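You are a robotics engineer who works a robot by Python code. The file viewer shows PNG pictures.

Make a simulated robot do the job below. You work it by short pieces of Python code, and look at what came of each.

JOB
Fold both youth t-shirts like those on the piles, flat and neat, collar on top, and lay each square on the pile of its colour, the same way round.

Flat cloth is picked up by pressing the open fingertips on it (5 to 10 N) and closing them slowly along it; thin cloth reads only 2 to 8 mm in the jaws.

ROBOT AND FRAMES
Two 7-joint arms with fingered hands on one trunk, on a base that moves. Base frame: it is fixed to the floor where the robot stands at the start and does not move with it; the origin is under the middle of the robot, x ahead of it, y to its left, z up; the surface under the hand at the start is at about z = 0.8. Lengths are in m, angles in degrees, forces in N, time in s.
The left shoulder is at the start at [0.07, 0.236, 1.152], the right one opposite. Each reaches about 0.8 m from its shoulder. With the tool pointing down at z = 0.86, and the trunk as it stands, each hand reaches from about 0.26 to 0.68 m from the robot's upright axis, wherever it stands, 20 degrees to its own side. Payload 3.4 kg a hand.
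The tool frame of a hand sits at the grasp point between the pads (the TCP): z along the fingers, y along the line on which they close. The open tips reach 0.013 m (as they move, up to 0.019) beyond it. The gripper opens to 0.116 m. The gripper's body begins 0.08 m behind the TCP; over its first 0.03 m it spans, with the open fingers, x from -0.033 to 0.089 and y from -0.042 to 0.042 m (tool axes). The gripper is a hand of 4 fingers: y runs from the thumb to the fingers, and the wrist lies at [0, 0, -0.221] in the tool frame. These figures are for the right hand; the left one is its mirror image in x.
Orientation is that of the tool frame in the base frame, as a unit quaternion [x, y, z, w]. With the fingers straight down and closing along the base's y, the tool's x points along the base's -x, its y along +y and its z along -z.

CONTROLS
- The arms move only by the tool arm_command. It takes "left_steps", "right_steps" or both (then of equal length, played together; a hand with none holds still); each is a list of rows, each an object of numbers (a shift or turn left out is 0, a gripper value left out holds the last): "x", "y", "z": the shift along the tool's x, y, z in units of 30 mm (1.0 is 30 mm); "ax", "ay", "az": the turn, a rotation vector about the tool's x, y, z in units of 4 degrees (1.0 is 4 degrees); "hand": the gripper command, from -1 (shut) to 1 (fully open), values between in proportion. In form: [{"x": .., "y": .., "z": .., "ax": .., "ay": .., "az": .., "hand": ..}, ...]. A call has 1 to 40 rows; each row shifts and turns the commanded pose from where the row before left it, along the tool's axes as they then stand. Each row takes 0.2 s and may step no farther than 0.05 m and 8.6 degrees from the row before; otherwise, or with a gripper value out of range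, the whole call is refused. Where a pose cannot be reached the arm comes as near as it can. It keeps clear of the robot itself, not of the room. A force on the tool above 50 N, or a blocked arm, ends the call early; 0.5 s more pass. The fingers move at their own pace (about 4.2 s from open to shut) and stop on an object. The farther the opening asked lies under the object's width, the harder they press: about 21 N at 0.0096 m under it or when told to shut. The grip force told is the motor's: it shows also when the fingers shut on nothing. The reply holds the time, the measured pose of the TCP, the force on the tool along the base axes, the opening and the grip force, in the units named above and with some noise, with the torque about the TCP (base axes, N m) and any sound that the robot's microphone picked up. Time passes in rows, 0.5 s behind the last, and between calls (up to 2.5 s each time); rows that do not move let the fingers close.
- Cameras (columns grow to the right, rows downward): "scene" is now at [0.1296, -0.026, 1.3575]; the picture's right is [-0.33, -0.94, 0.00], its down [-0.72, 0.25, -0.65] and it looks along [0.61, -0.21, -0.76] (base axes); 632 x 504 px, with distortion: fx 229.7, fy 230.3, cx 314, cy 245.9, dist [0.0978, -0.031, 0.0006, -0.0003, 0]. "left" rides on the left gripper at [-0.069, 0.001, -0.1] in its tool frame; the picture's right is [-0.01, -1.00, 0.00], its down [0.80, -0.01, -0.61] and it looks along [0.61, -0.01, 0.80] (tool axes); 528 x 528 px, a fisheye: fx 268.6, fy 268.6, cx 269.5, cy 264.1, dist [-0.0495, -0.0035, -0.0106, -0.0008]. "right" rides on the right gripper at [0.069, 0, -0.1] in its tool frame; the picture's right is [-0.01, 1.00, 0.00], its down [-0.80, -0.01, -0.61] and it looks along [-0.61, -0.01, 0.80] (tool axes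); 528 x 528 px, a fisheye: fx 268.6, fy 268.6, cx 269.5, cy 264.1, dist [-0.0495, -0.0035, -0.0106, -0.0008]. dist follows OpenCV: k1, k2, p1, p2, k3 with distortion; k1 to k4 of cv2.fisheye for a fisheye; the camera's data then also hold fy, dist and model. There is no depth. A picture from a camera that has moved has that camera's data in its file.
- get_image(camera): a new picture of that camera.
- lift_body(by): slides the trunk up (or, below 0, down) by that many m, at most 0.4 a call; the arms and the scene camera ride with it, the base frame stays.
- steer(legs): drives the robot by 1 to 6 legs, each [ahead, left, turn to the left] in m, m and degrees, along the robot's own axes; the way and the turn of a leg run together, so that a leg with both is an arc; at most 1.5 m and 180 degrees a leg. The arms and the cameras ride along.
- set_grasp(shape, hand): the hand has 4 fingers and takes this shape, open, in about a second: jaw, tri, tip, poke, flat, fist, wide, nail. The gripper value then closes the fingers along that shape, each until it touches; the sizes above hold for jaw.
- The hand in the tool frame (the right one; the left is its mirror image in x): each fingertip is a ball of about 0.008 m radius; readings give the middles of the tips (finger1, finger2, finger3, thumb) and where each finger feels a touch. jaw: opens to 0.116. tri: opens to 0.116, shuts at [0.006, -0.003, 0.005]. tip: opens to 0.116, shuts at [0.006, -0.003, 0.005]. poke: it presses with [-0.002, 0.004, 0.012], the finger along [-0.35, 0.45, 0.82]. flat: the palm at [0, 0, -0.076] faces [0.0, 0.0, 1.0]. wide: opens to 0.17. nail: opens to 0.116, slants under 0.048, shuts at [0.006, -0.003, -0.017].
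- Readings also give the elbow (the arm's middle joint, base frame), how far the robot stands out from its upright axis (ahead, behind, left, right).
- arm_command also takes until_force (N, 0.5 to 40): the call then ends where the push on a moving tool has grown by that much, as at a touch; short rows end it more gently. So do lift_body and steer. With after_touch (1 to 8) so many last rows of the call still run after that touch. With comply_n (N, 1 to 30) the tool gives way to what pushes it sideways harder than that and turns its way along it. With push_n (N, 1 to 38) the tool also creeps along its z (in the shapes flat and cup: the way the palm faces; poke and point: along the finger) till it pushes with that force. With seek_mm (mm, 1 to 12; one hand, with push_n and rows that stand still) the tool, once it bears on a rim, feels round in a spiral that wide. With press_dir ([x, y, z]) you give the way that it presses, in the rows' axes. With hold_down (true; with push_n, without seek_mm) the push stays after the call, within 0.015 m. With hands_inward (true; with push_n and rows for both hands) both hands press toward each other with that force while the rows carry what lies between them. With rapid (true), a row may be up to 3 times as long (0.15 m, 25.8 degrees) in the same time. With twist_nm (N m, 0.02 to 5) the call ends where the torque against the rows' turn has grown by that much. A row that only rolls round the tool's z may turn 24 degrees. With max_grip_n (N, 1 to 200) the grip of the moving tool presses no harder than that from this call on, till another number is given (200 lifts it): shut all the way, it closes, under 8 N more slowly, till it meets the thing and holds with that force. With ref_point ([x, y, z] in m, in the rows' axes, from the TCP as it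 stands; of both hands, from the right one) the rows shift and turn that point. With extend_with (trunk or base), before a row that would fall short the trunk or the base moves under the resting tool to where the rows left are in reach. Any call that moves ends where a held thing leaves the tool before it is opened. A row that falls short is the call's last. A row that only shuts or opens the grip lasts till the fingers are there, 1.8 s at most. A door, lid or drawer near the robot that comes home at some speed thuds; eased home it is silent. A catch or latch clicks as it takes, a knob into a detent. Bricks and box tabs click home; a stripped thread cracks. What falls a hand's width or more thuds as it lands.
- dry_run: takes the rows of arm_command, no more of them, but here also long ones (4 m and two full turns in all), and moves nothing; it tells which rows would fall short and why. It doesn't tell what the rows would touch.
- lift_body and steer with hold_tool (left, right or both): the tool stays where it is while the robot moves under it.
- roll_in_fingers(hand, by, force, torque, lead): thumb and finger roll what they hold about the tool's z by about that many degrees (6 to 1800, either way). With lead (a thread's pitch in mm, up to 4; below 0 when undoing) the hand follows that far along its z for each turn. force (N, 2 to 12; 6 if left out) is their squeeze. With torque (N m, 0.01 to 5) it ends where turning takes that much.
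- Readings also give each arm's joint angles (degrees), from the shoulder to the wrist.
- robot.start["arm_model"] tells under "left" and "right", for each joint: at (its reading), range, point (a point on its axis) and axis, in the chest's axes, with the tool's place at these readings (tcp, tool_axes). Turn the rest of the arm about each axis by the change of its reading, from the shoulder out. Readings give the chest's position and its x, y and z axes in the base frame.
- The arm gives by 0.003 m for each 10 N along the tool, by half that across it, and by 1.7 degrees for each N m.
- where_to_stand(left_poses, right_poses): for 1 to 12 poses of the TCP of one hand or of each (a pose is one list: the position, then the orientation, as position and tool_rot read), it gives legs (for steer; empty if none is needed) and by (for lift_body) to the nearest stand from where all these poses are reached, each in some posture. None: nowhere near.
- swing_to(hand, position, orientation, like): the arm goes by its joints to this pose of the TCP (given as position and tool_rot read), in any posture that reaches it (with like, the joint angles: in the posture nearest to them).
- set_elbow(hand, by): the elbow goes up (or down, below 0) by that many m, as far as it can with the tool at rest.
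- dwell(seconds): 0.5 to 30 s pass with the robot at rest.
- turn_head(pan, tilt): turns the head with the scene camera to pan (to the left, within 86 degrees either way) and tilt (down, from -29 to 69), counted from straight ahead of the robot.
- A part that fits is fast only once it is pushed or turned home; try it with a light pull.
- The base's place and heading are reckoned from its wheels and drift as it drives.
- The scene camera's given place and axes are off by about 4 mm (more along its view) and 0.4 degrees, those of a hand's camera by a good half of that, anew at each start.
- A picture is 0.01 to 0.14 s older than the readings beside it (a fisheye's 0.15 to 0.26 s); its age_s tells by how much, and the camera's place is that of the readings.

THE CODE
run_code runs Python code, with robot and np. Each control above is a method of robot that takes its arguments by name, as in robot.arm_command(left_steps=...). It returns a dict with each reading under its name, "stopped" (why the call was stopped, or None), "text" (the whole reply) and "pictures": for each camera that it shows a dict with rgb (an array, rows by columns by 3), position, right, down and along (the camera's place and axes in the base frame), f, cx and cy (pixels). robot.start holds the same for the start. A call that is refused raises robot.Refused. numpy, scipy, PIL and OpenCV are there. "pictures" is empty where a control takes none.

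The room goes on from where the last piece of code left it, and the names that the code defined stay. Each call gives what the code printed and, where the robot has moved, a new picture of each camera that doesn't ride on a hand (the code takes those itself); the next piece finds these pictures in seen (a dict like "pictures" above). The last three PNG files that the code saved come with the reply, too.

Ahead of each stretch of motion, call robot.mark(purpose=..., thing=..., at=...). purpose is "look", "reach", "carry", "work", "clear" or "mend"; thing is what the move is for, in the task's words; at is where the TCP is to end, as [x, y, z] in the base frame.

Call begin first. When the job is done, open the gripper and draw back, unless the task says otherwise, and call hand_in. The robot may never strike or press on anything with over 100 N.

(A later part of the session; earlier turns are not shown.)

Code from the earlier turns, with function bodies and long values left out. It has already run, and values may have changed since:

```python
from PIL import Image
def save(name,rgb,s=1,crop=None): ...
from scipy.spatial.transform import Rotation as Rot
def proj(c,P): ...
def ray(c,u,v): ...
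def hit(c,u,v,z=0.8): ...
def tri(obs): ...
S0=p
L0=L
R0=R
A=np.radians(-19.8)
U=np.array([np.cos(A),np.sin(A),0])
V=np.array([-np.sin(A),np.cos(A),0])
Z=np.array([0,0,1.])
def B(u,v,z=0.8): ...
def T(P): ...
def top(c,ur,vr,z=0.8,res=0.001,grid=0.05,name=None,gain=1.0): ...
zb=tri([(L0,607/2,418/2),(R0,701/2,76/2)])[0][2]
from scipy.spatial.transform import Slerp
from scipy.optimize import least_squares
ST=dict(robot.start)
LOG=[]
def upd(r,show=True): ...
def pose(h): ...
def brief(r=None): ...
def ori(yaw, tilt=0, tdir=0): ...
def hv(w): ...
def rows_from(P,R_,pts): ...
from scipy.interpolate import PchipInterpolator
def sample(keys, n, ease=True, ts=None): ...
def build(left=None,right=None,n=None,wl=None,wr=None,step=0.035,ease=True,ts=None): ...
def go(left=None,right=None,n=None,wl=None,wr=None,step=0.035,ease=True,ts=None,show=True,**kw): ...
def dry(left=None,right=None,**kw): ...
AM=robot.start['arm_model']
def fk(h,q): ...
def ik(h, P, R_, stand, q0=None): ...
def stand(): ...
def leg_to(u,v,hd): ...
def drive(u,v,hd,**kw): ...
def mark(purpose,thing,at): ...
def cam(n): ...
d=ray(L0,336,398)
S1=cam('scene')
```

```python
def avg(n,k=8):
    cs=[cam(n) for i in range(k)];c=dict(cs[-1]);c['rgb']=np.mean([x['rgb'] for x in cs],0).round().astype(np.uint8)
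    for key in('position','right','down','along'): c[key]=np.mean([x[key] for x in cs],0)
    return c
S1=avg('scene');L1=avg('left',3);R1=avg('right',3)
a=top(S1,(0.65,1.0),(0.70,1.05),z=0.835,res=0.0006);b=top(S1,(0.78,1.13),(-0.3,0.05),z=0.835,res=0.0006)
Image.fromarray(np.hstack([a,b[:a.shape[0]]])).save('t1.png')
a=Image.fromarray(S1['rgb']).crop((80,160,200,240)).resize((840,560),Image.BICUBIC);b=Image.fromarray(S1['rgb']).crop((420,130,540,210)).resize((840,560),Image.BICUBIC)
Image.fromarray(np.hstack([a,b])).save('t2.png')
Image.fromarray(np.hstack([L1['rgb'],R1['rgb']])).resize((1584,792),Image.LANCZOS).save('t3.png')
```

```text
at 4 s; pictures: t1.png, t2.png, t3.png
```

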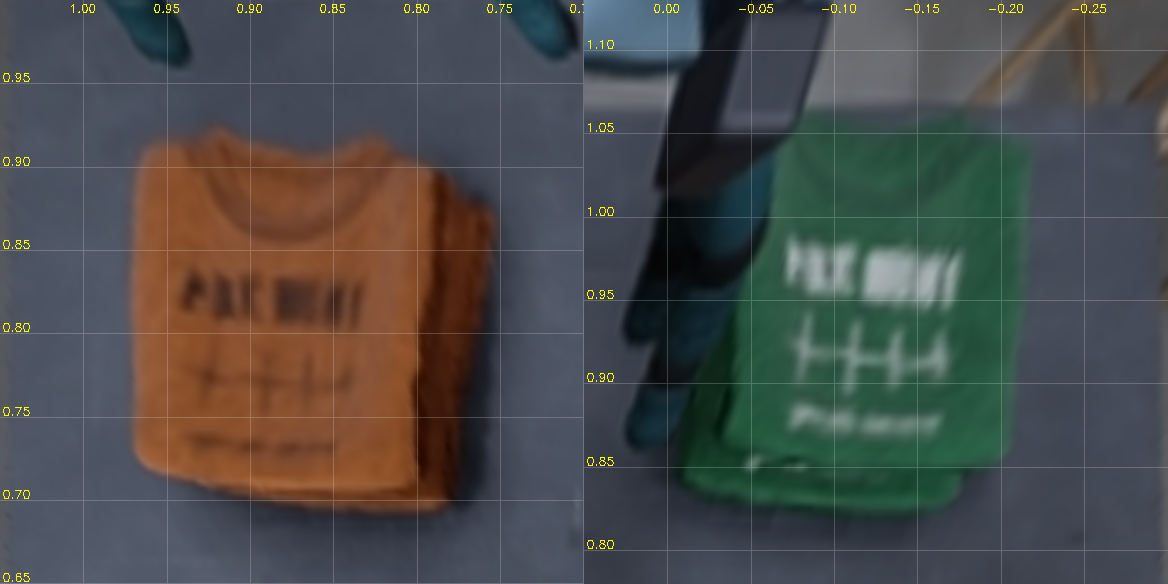

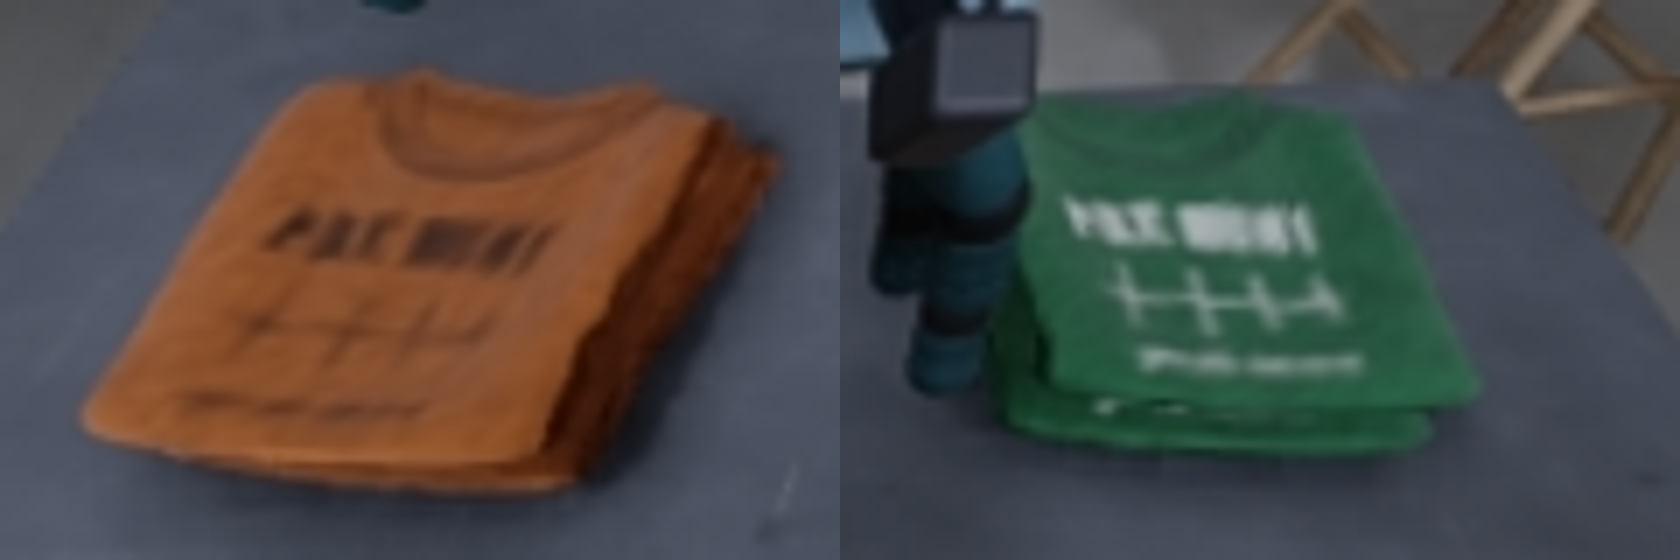

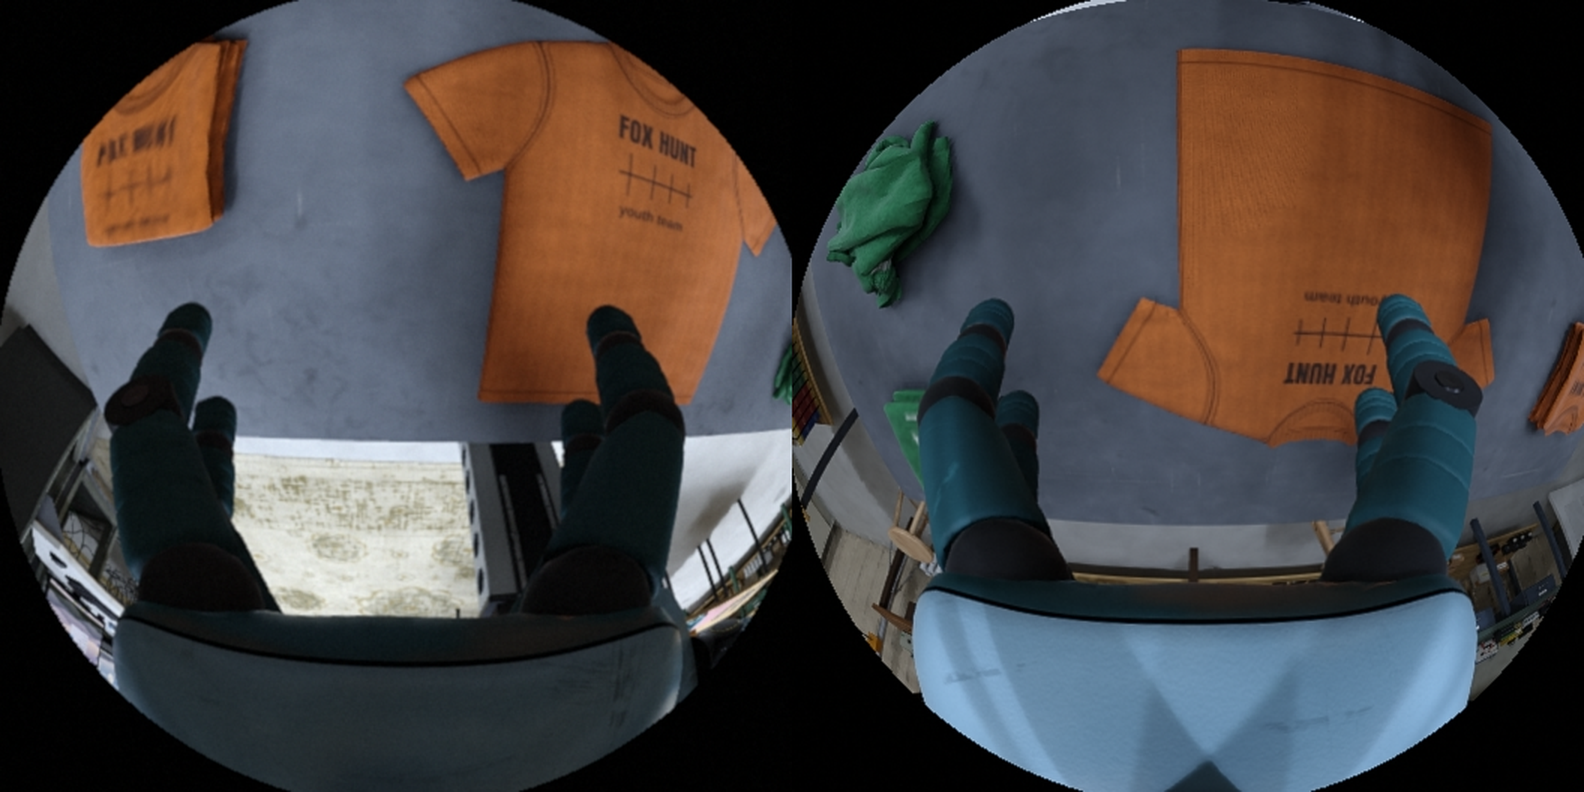

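```python
O=ori(180)
pl=B(0.534,0.514,0.85);pr=B(0.534,0.241,0.85)
dry(left=[(pl,O)],right=[(pr,O)],wl=0.042,wr=0.042)
mark('reach','orange t-shirt hem corners',B(0.534,0.514,0.813))
r=go(left=[(pl,O)],right=[(pr,O)],wl=0.042,wr=0.042)
print(ST['left_fingertips'],ST['right_fingertips'])
def hands(name='h.png',s=1.5,k=1):
    global HL,HR
    HL=avg('left',k);HR=avg('right',k)
    im=Image.fromarray(np.hstack([HL['rgb'],HR['rgb']]));im.resize((int(im.width*s),int(im.height*s)),Image.LANCZOS).save(name)
hands()
a=top(HL,(0.45,0.65),(0.42,0.62),res=0.0004,grid=0.02);b=top(HR,(0.45,0.65),(0.13,0.33),res=0.0004,grid=0.02)
Image.fromarray(np.hstack([a[:500,:500],b[:500,:500]])).save('t1.png')
```

```text
14 rows: every row is in reach
left fingertips at the last pose, as now bent (base frame): [[0.62, 0.343, 0.845], [0.607, 0.307, 0.845], [0.731, 0.262, 0.845], [0.744, 0.298, 0.845]]
right fingertips at the last pose, as now bent (base frame): [[0.514, 0.051, 0.845], [0.527, 0.086, 0.845], [0.651, 0.042, 0.845], [0.638, 0.006, 0.845]]
t=8.3 stop=None 
 l T=[0.5332 0.5139 0.8503] zdir=[ 0.  0. -1.] ydir=[-1. -0.  0.] w=0.0421 g=0.0 F=[ 0.4 -0.1  0.1] q=[ 105   45 -122  132  -96   67   85]
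 r T=[0.5332 0.241  0.85  ] zdir=[-0.  0. -1.] ydir=[-1.    0.01  0.  ] w=0.0429 g=0.2 F=[ 0.2 -0.5  1.4] q=[ 102   46 -119  132  -98   70   86]
 base T=[0.204 0.375] hd=0.3 chestz=1.152
  >left joints allow a turn about the tool's z of: [250.0, -90.0]
  >right joints allow a turn about the tool's z of: [90.0, -250.0]
[[-0.0197, 0.0288, 0.0041], [0.0192, 0.0292, 0.0034], [0.0196, -0.028, 0.0046], [-0.0186, -0.0292, 0.0038]] [[0.0187, 0.0289, 0.0053], [-0.0178, 0.0289, 0.0051], [-0.0188, -0.0288, 0.0044], [0.0191, -0.0292, 0.0042]]
at 8 s; pictures: scene, h.png, t1.png
```

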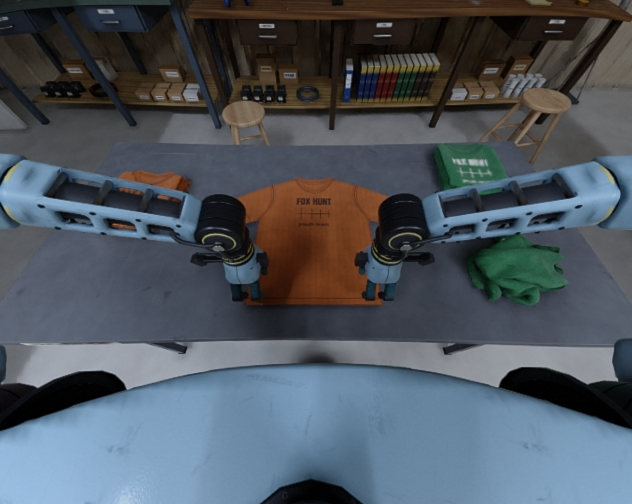

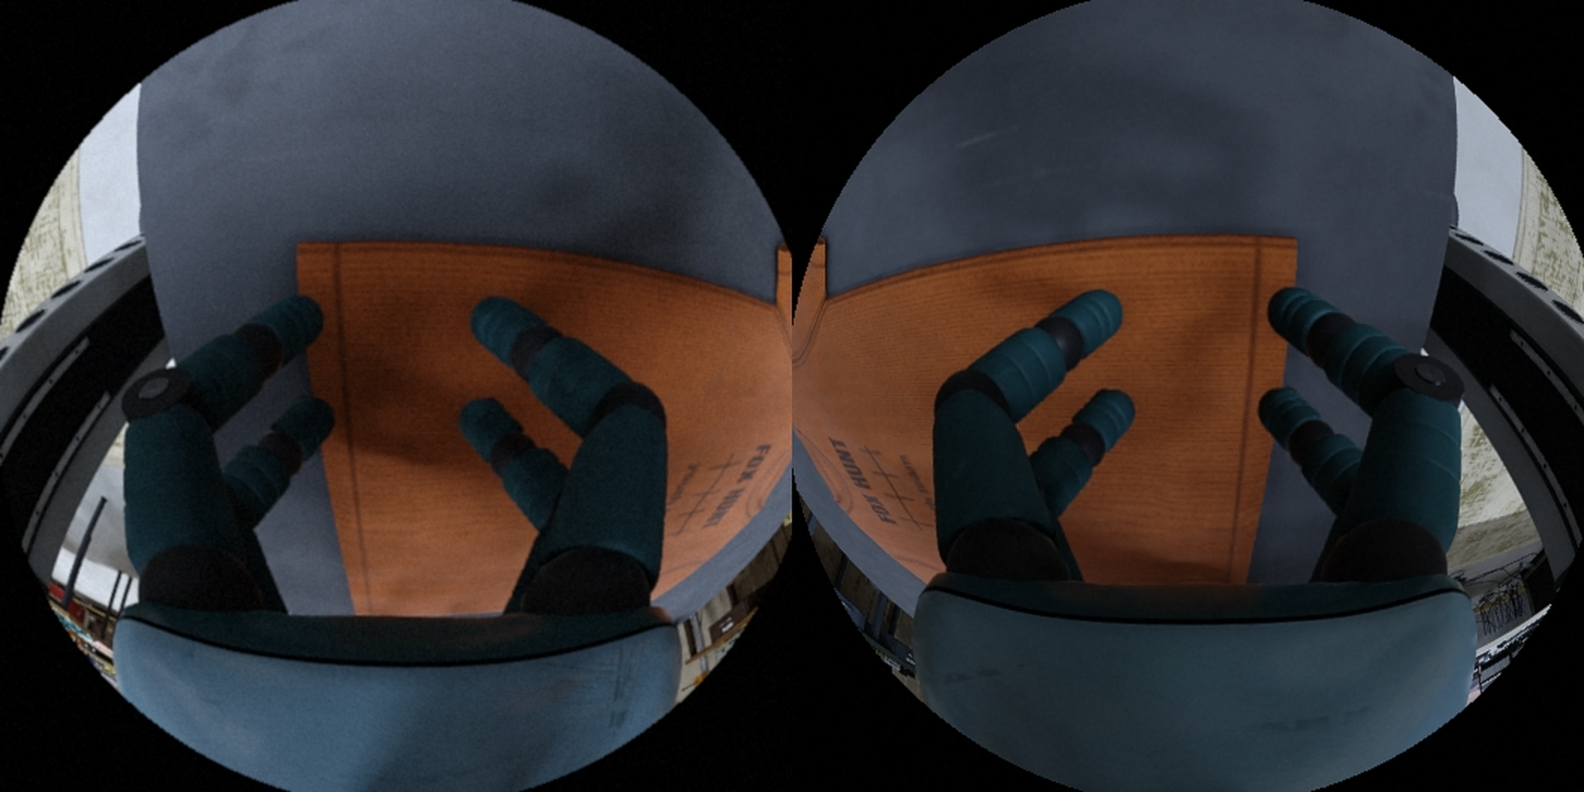

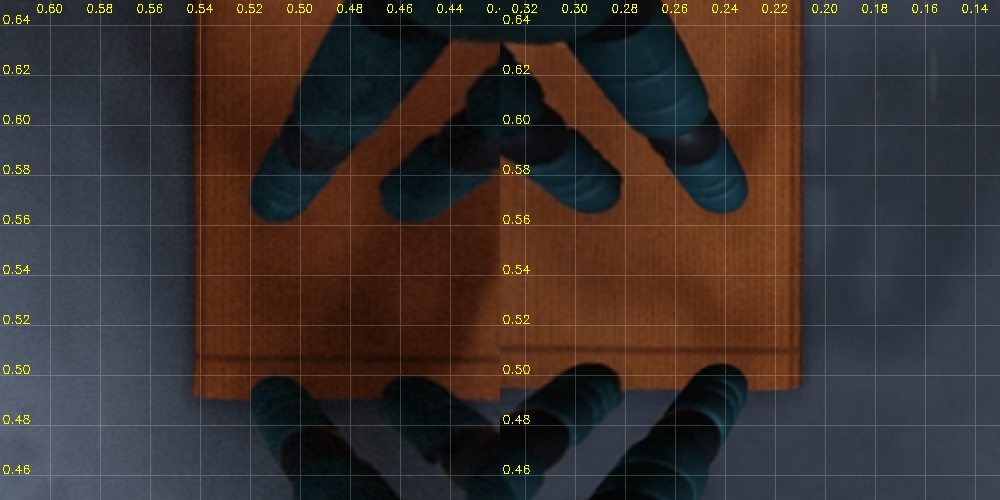

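```python
r=go(left=[(B(0.527,0.515,0.825),O),(B(0.527,0.515,0.805),O)],right=[(B(0.527,0.237,0.825),O),(B(0.527,0.237,0.805),O)],n=9,ease=False,until_force=4)
def pinch(hs,w0,n=10,f=7,extra=2,pre=2,**kw):
    rows=[dict(hand=hv(w0))]*pre+[dict(hand=hv(w0*(1-(i+1)/n))) for i in range(n)]+[dict(hand=-1.0)]*extra
    return upd(robot.arm_command(**{h+'_steps':rows for h in hs},push_n=f,**kw))
r=pinch(['left','right'],0.042)
print(ST['left_fingertips'],ST['right_fingertips'])
hands()
```

```text
t=10.7 stop=stopped in row 9 (right hand): the force on the tool changed by as much as was asked; the commanded pose now lies on the row's line, as far along as the tool got 
 l T=[0.5266 0.5145 0.8157] zdir=[-0. -0. -1.] ydir=[-1. -0.  0.] w=0.0427 g=0.1 F=[0.2 0.2 1.5] q=[ 100   44 -125  131 -103   64   88]
 r T=[0.5272 0.2372 0.8155] zdir=[-0.  0. -1.] ydir=[-1. -0.  0.] w=0.0429 g=0.2 F=[ 0.3 -1.1  3.8] q=[  98   45 -123  131 -104   66   87]
 base T=[0.204 0.375] hd=0.3 chestz=1.152
  >left joints allow a turn about the tool's z of: [260.0, -90.0]
  >right joints allow a turn about the tool's z of: [90.0, -260.0]
  >stopped in row 9 (right hand): the force on the tool changed by as much as was asked; the commanded pose now lies on the row's line, as far along as the tool got
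t=17.1 stop=None 
 l T=[0.5271 0.5142 0.8132] zdir=[ 0. -0. -1.] ydir=[-1. -0. -0.] w=0.0113 g=20.6 F=[0.1 0.5 6.9] q=[ 100   44 -125  130 -104   64   88]
 r T=[0.5274 0.2372 0.8138] zdir=[-0.  0. -1.] ydir=[-1. -0.  0.] w=0.0103 g=21.1 F=[ 0.4 -1.4  6.4] q=[  98   45 -123  131 -104   66   87]
 base T=[0.204 0.375] hd=0.3 chestz=1.153
  >left_mean force: [0.26, -0.07, 6.13]
  >right_mean force: [-0.02, -1.1, 6.35]
  >left joints allow a turn about the tool's z of: [260.0, -90.0]
  >right joints allow a turn about the tool's z of: [90.0, -260.0]
[[-0.0198, 0.0079, 0.0014], [0.0185, 0.0088, 0.0035], [0.0193, -0.0095, 0.0027], [-0.0193, -0.0084, 0.0022]] [[0.0196, 0.0061, 0.002], [-0.0188, 0.0086, 0.0024], [-0.0192, -0.0084, 0.003], [0.0188, -0.0103, 0.0032]]
at 17 s; pictures: scene, h.png
```

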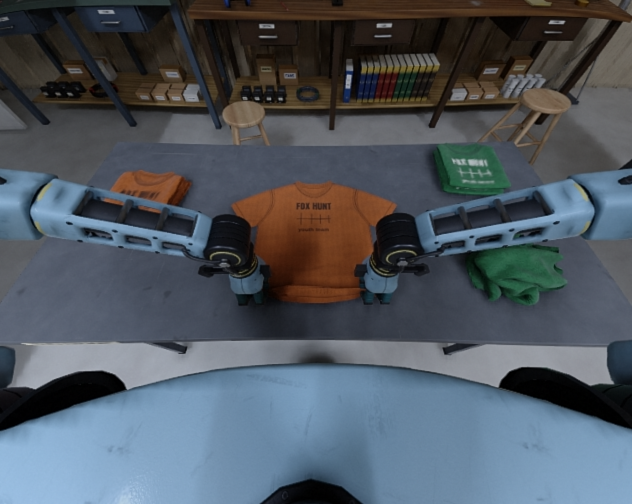

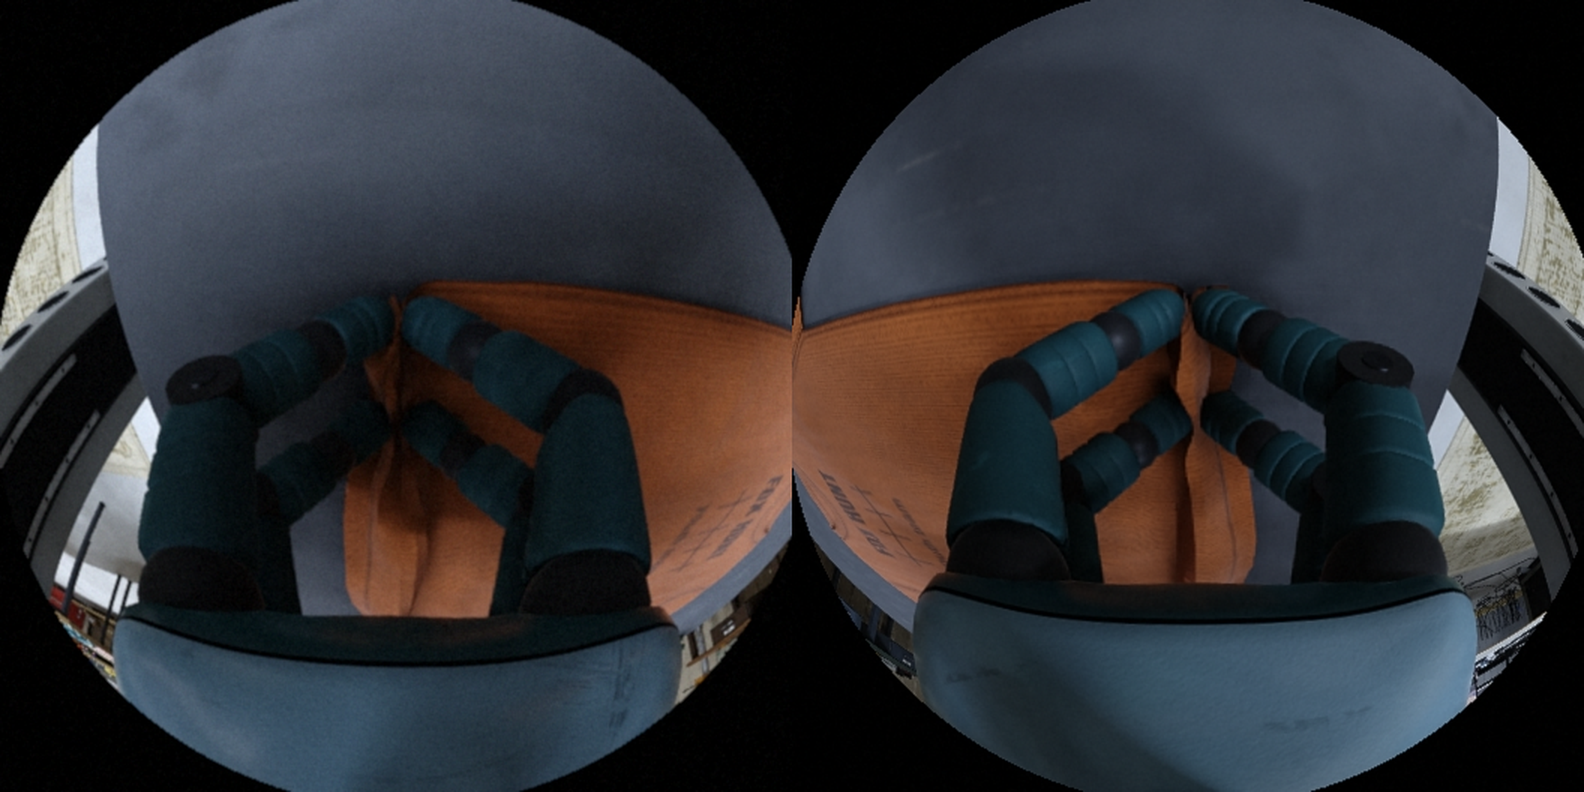

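```python
mark('work','orange t-shirt (turn it face down)',B(0.55,0.515,1.25))
r=upd(robot.lift_body(by=0.10))
hands()
for h,sg in(('left',1),('right',-1)):
    q=None
    for u,z,tl in[(0.527,0.92,0),(0.535,1.05,5),(0.55,1.15,15),(0.55,1.25,25),(0.6,1.2,22),(0.77,1.03,12)]:
        q,e=ik(h,B(u,0.376+sg*0.14,z),ori(180,tl,0),stand(),q);print(h,u,z,tl,np.round(q),round(e,1))
kl=[(B(0.535,0.516,1.05),ori(180,5)),(B(0.55,0.517,1.25),ori(180,25))];kr=[(B(0.535,0.236,1.05),ori(180,5)),(B(0.55,0.235,1.25),ori(180,25))]
dry(left=kl,right=kr,step=0.03);
```

```text
t=19.0 stop=None 
 l T=[0.5272 0.5145 0.9105] zdir=[ 0.  0. -1.] ydir=[-1. -0.  0.] w=0.0113 g=21.6 F=[ 0.1 -0.2 -0.3] q=[ 100   43 -125  130 -104   64   88]
 r T=[0.5276 0.2369 0.9111] zdir=[-0.  0. -1.] ydir=[-1. -0.  0.] w=0.0100 g=20.9 F=[-0.2 -0.2  0.1] q=[  97   45 -123  130 -105   66   87]
 base T=[0.204 0.375] hd=0.3 chestz=1.253
left 0.527 0.92 0 [ 101.   44. -124.  130. -102.   65.   86.] 0.0
left 0.535 1.05 5 [ 116.   51. -111.  137.  -84.   77.   83.] 0.0
left 0.55 1.15 15 [ 128.   53. -101.  137.  -75.   85.   82.] 0.0
left 0.55 1.25 25 [138.  52. -92. 132. -68.  93.  80.] 0.0
left 0.6 1.2 22 [130.  50. -99. 128. -77.  87.  76.] 0.0
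left 0.77 1.03 12 [ 103.   31. -110.   85.  -87.   71.   53.] 0.0
right 0.527 0.92 0 [  98.   45. -122.  130. -103.   66.   87.] 0.0
right 0.535 1.05 5 [ 114.   52. -109.  138.  -85.   79.   84.] 0.0
right 0.55 1.15 15 [125.  53. -99. 137. -76.  87.  83.] 0.0
right 0.55 1.25 25 [136.  52. -89. 132. -69.  94.  81.] 0.0
right 0.6 1.2 22 [128.  51. -97. 128. -78.  89.  77.] 0.0
right 0.77 1.03 12 [ 102.   32. -108.   86.  -88.   72.   54.] 0.0
15 rows: every row is in reach
left fingertips at the last pose, as now bent (base frame): [[0.693, 0.32, 1.245], [0.679, 0.285, 1.244], [0.694, 0.279, 1.252], [0.707, 0.315, 1.252]]
right fingertips at the last pose, as now bent (base frame): [[0.584, 0.019, 1.247], [0.596, 0.055, 1.245], [0.609, 0.051, 1.252], [0.598, 0.014, 1.253]]
at 19 s; pictures: scene, h.png
```

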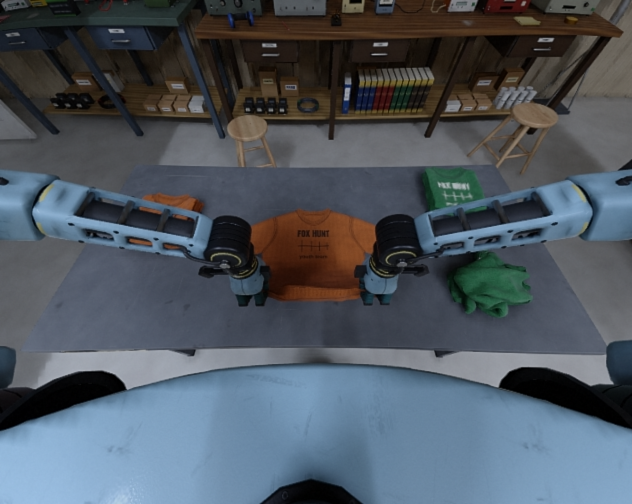

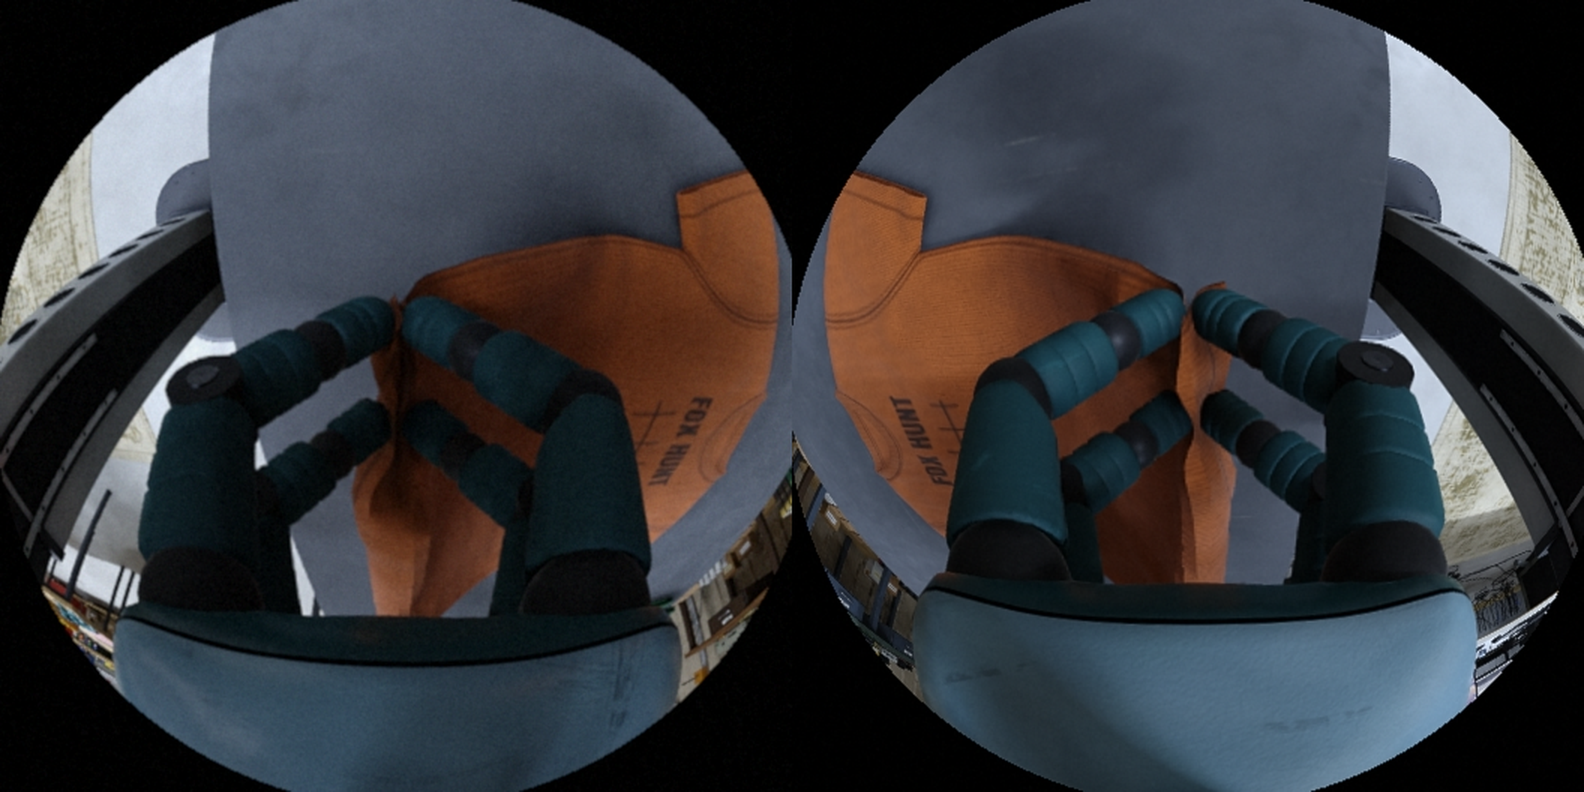

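```python
r=go(left=kl,right=kr,step=0.028)
hands()
```

```text
t=23.4 stop=None 
 l T=[0.5494 0.5168 1.2502] zdir=[ 0.42 -0.   -0.91] ydir=[-0.91  0.   -0.42] w=0.0111 g=20.6 F=[ 0.3 -1.8 -1. ] q=[139  52 -91 133 -67  93  80]
 r T=[0.5484 0.2354 1.2507] zdir=[ 0.42  0.   -0.91] ydir=[-0.91 -0.   -0.42] w=0.0100 g=20.9 F=[0.3 0.3 0.6] q=[136  52 -88 133 -68  95  82]
 base T=[0.204 0.375] hd=0.3 chestz=1.253
  >left joints allow a turn about the tool's z of: [250.0, -100.0]
  >right joints allow a turn about the tool's z of: [90.0, -260.0]
at 23 s; pictures: scene, h.png
```

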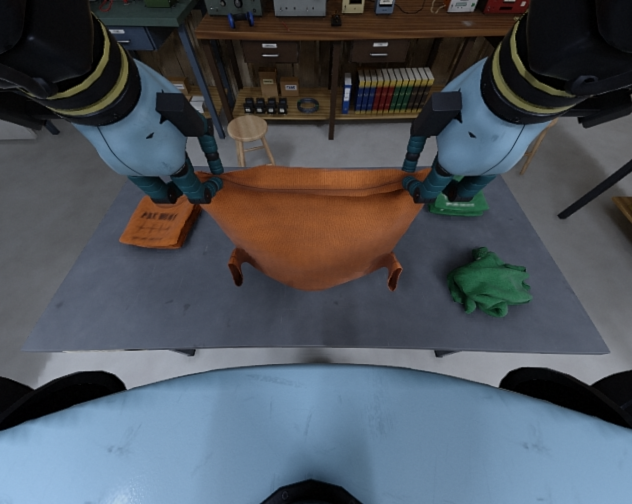

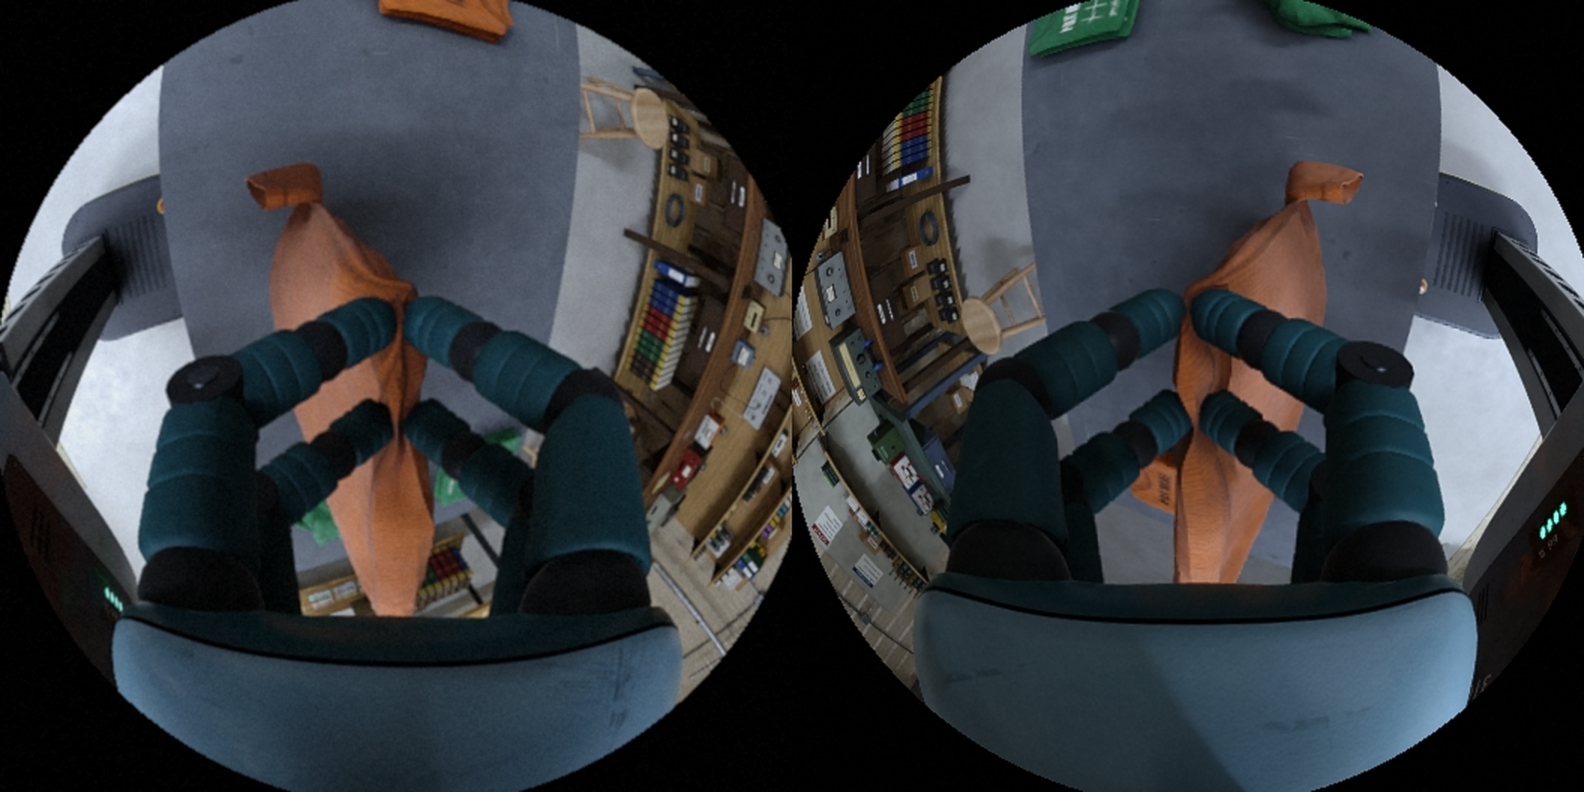

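```python
mark('work','orange t-shirt (lay it face down)',B(1.0,0.517,0.82))
ks=[(0.575,1.215,24),(0.66,1.145,19),(0.78,1.035,12)]
r=go(left=[(B(u,0.517,z),ori(180,t)) for u,z,t in ks],right=[(B(u,0.235,z),ori(180,t)) for u,z,t in ks],step=0.022)
hands()
```

```text
t=27.9 stop=None 
 l T=[0.7811 0.5172 1.0361] zdir=[ 0.21  0.01 -0.98] ydir=[-0.98  0.   -0.21] w=0.0111 g=20.7 F=[ 0.3 -1.1 -0.5] q=[ 105   30 -111   84  -86   71   52]
 r T=[0.7796 0.2336 1.0365] zdir=[ 0.21 -0.   -0.98] ydir=[-0.98  0.   -0.21] w=0.0100 g=20.8 F=[0.5 0.2 0.4] q=[ 103   32 -108   85  -88   73   53]
 base T=[0.204 0.375] hd=0.3 chestz=1.252
  >left joints allow a turn about the tool's z of: [220.0, -120.0]
  >right joints allow a turn about the tool's z of: [120.0, -220.0]
at 28 s; pictures: scene, h.png
```

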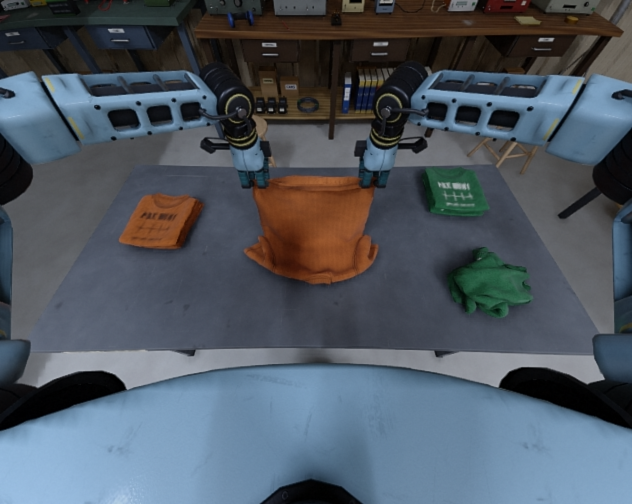

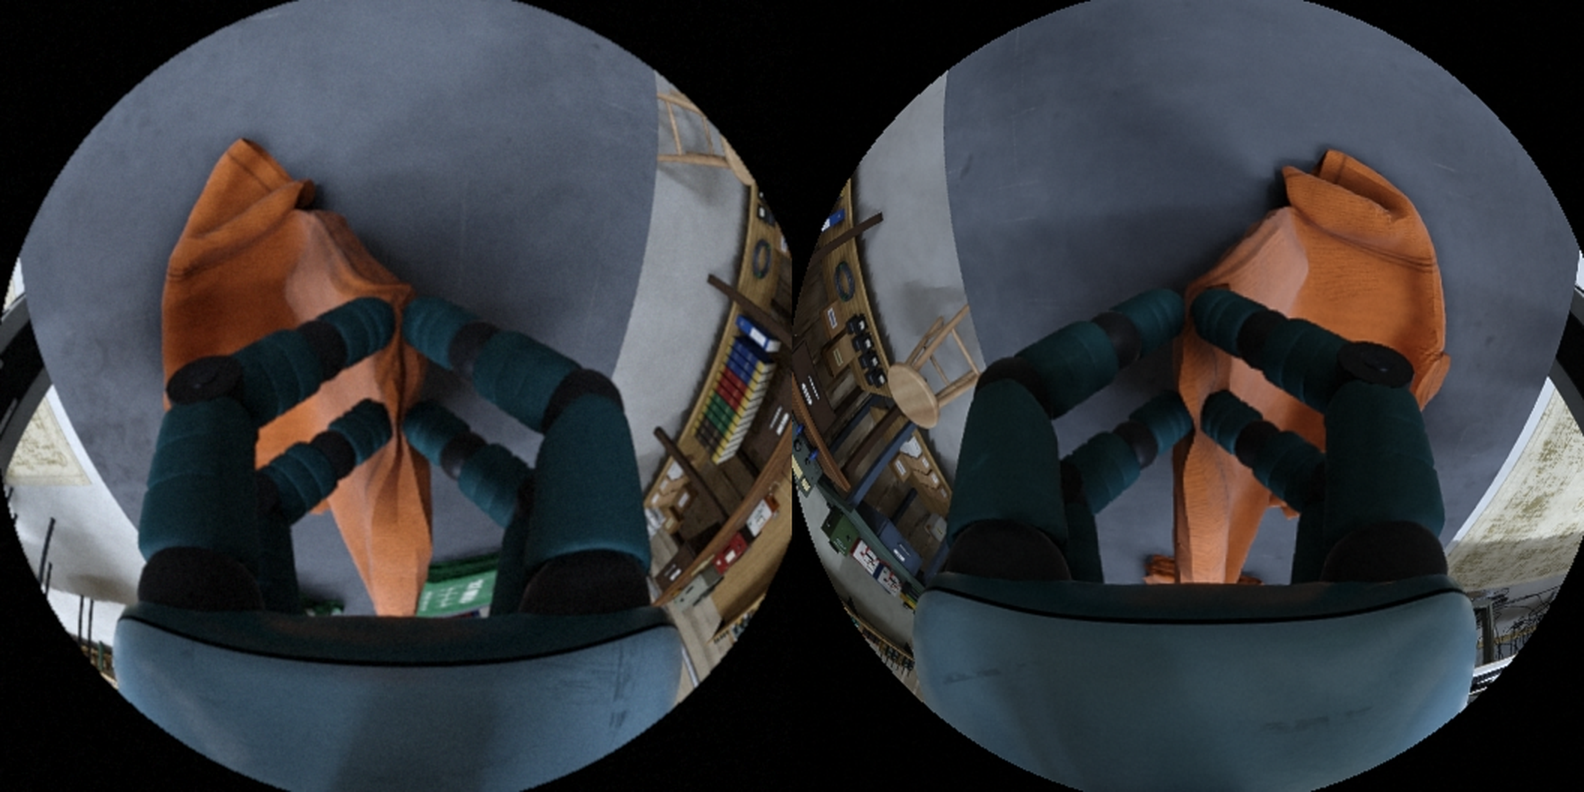

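```python
S=avg('scene');hands(k=4)
save('a.png',S['rgb'],7,(225,200,400,300))
a=top(HL,(0.5,0.85),(0.1,0.7),res=0.0008);b=top(HR,(0.5,0.85),(0.1,0.7),res=0.0008);c=top(S,(0.5,0.85),(0.1,0.7),res=0.0008)
Image.fromarray(np.vstack([np.hstack([a,b]),np.hstack([c,c*0])])).save('t1.png')
```

```text
at 28 s; pictures: h.png, a.png, t1.png
```

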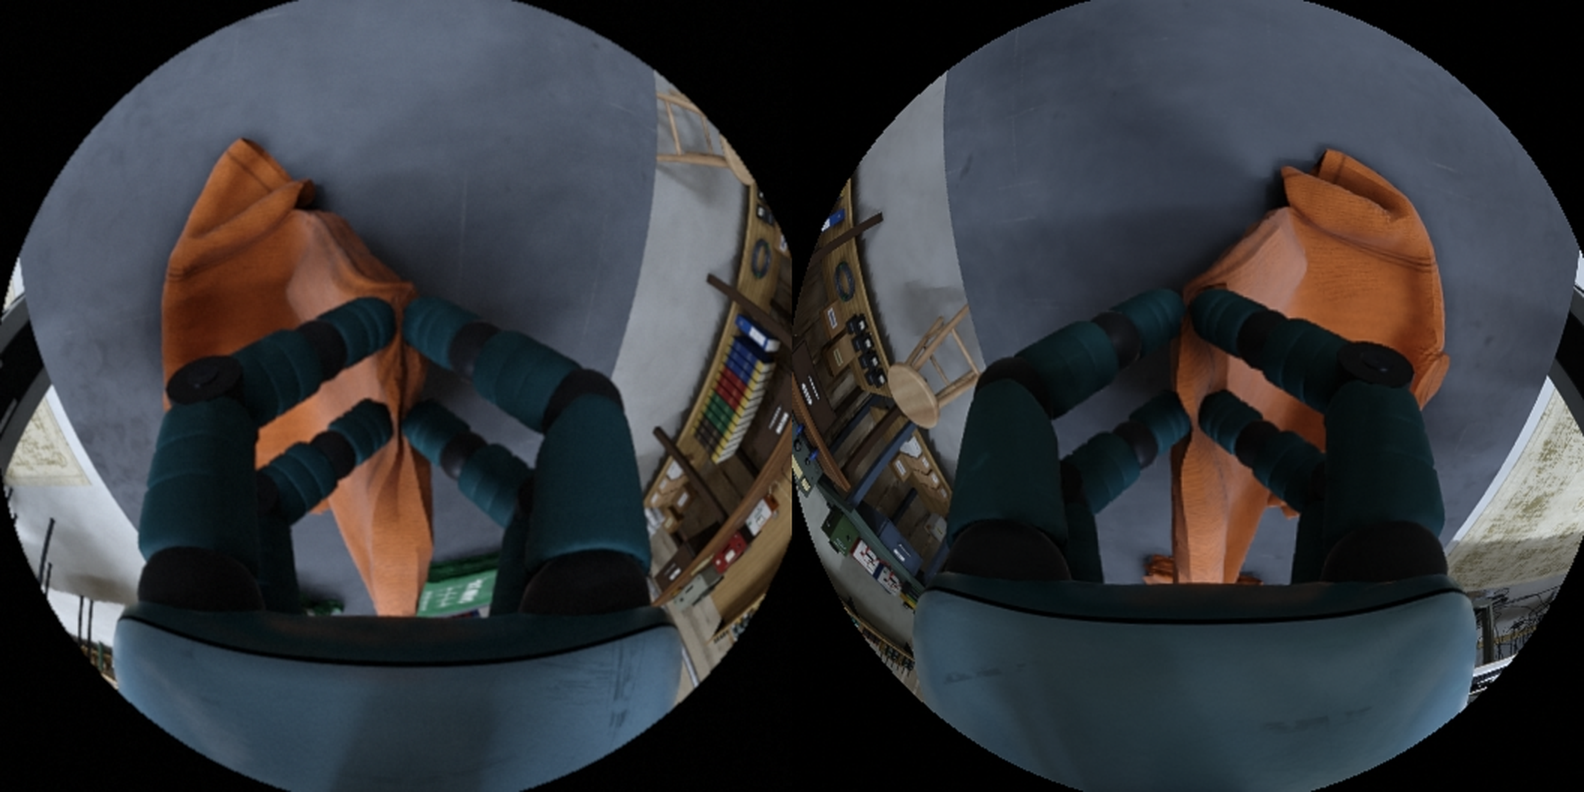

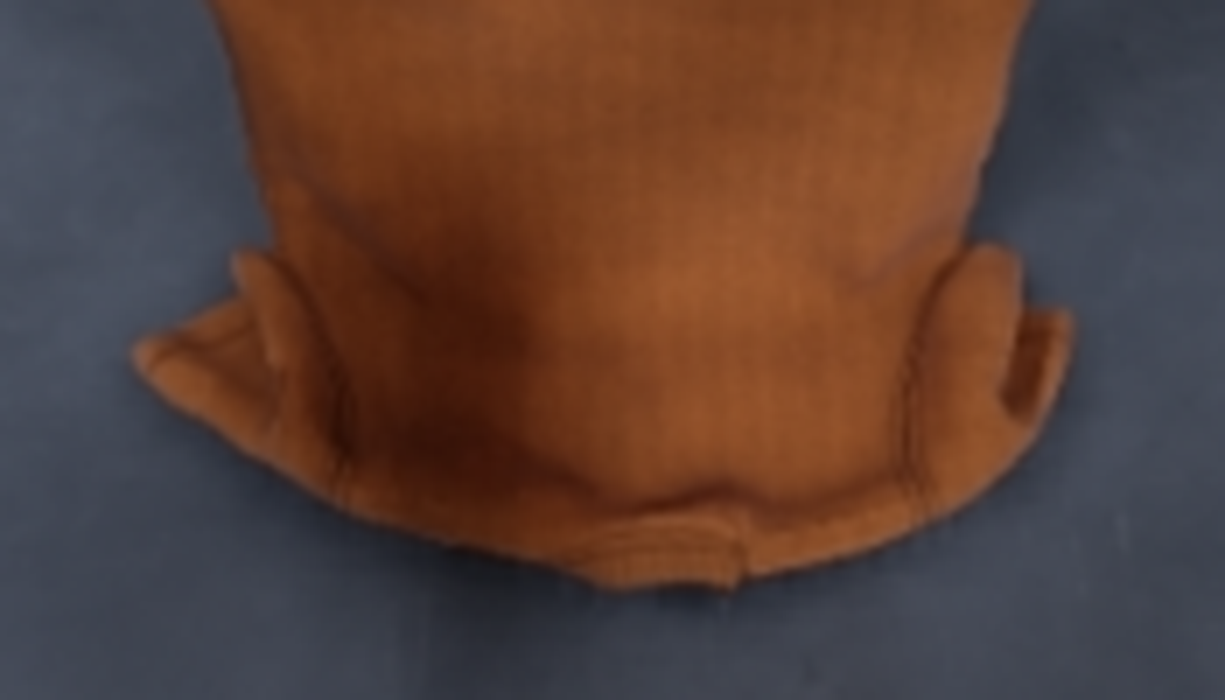

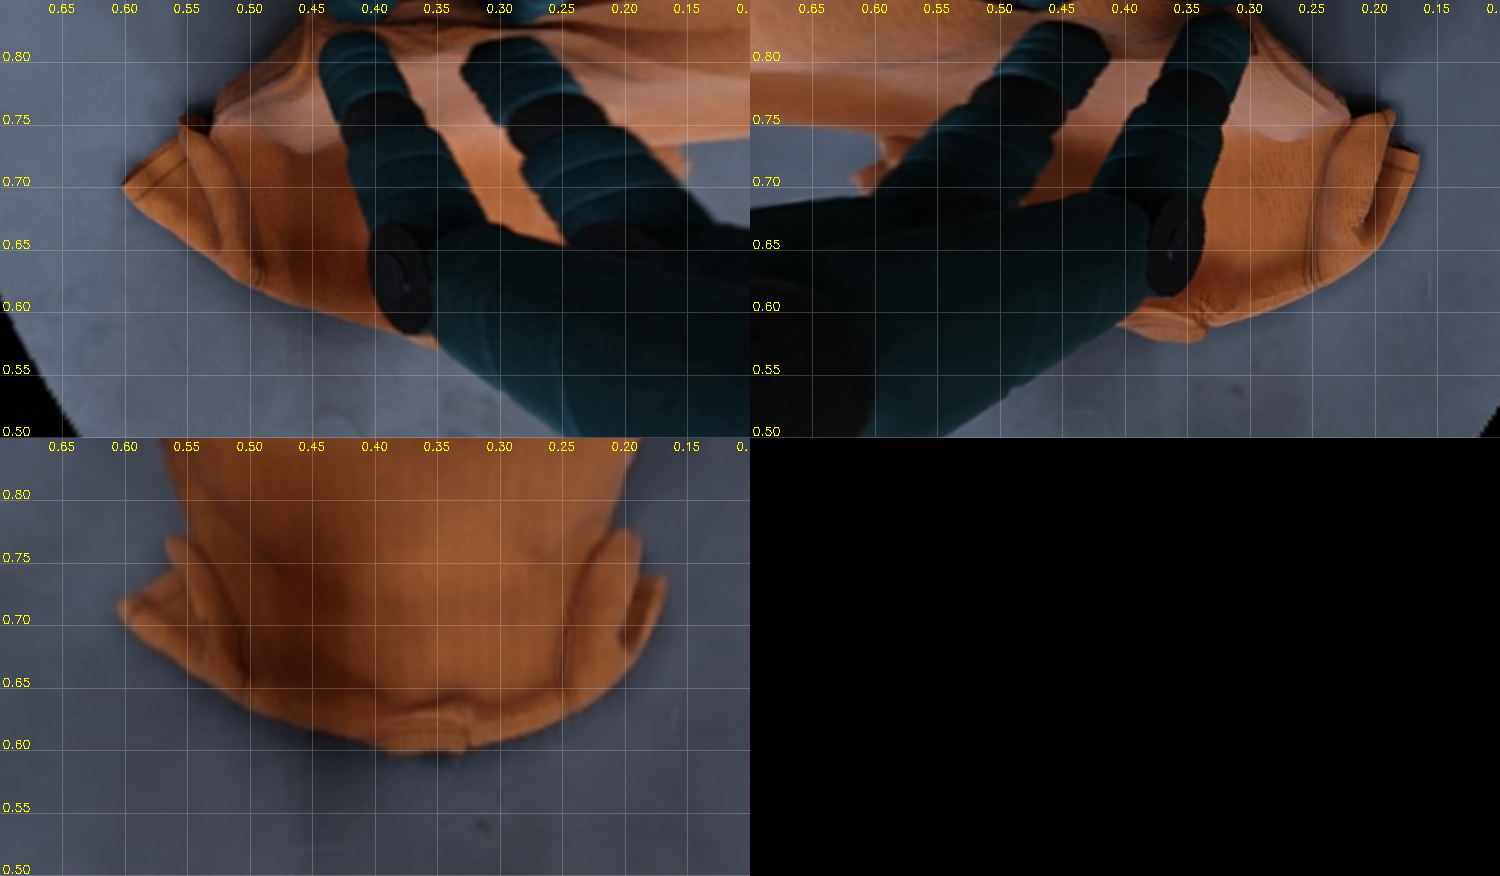

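```python
r=drive(0.385,0.375,0,hold_tool='both')
for u,z,tl in[(1.0,0.822,12),(1.03,0.822,18),(1.06,0.824,24)]:
    q,e=ik('left',B(u,0.517,z),ori(180,tl,0),stand());print(u,z,tl,np.round(q),round(e,1))
ks=[(0.89,0.935,12),(0.975,0.85,12),(1.0,0.824,12)]
kl=[(B(u,0.517,z),ori(180,t)) for u,z,t in ks];kr=[(B(u,0.235,z),ori(180,t)) for u,z,t in ks]
dry(left=kl,right=kr,step=0.022);
```

```text
t=32.6 stop=None 
 l T=[0.7795 0.518  1.0357] zdir=[ 0.21  0.01 -0.98] ydir=[-0.98 -0.   -0.21] w=0.0111 g=21.1 F=[ 0.4 -1.4 -0.4] q=[ 113   49 -113  131  -94   74   81]
 r T=[0.7783 0.2335 1.0366] zdir=[ 0.21  0.   -0.98] ydir=[-0.98 -0.   -0.21] w=0.0100 g=21.1 F=[0.3 1.  0.1] q=[ 111   50 -111  131  -95   76   81]
 base T=[0.381 0.379] hd=0.0 chestz=1.253
1.0 0.822 12 [  75.   11. -111.   43.  -91.   53.   37.] 0.0
1.03 0.822 18 [  73.    7. -111.   35.  -92.   48.   35.] 0.0
1.06 0.824 24 [  70.    1. -110.   22.  -92.   43.   29.] 0.0
18 rows: every row is in reach
left fingertips at the last pose, as now bent (base frame): [[1.115, 0.168, 0.821], [1.102, 0.132, 0.82], [1.118, 0.127, 0.824], [1.131, 0.163, 0.825]]
right fingertips at the last pose, as now bent (base frame): [[1.009, -0.134, 0.821], [1.021, -0.097, 0.82], [1.035, -0.103, 0.823], [1.024, -0.139, 0.823]]
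at 33 s; pictures: scene
```

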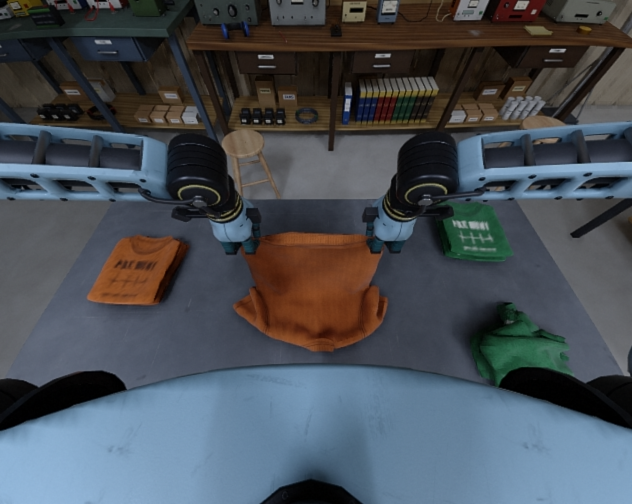

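```python
r=go(left=kl,right=kr,step=0.022)
hands()
S=avg('scene',4);top(S,(0.5,1.15),(0.05,0.7),res=0.0008,name='t1.png');
```

```text
t=37.7 stop=None 
 l T=[1.0001 0.5173 0.8249] zdir=[ 0.21 -0.   -0.98] ydir=[-0.98 -0.   -0.21] w=0.0108 g=21.6 F=[ 0.2 -1.1 -0.2] q=[  77   14 -113   49  -91   53   40]
 r T=[1.0006 0.2352 0.824 ] zdir=[ 0.21 -0.   -0.98] ydir=[-0.98 -0.   -0.21] w=0.0100 g=21.1 F=[0.1 0.9 1.2] q=[  76   14 -111   48  -93   53   40]
 base T=[0.381 0.379] hd=0.0 chestz=1.253
  >left joints allow a turn about the tool's z of: [210.0, -130.0]
  >right joints allow a turn about the tool's z of: [130.0, -210.0]
at 38 s; pictures: scene, h.png, t1.png
```

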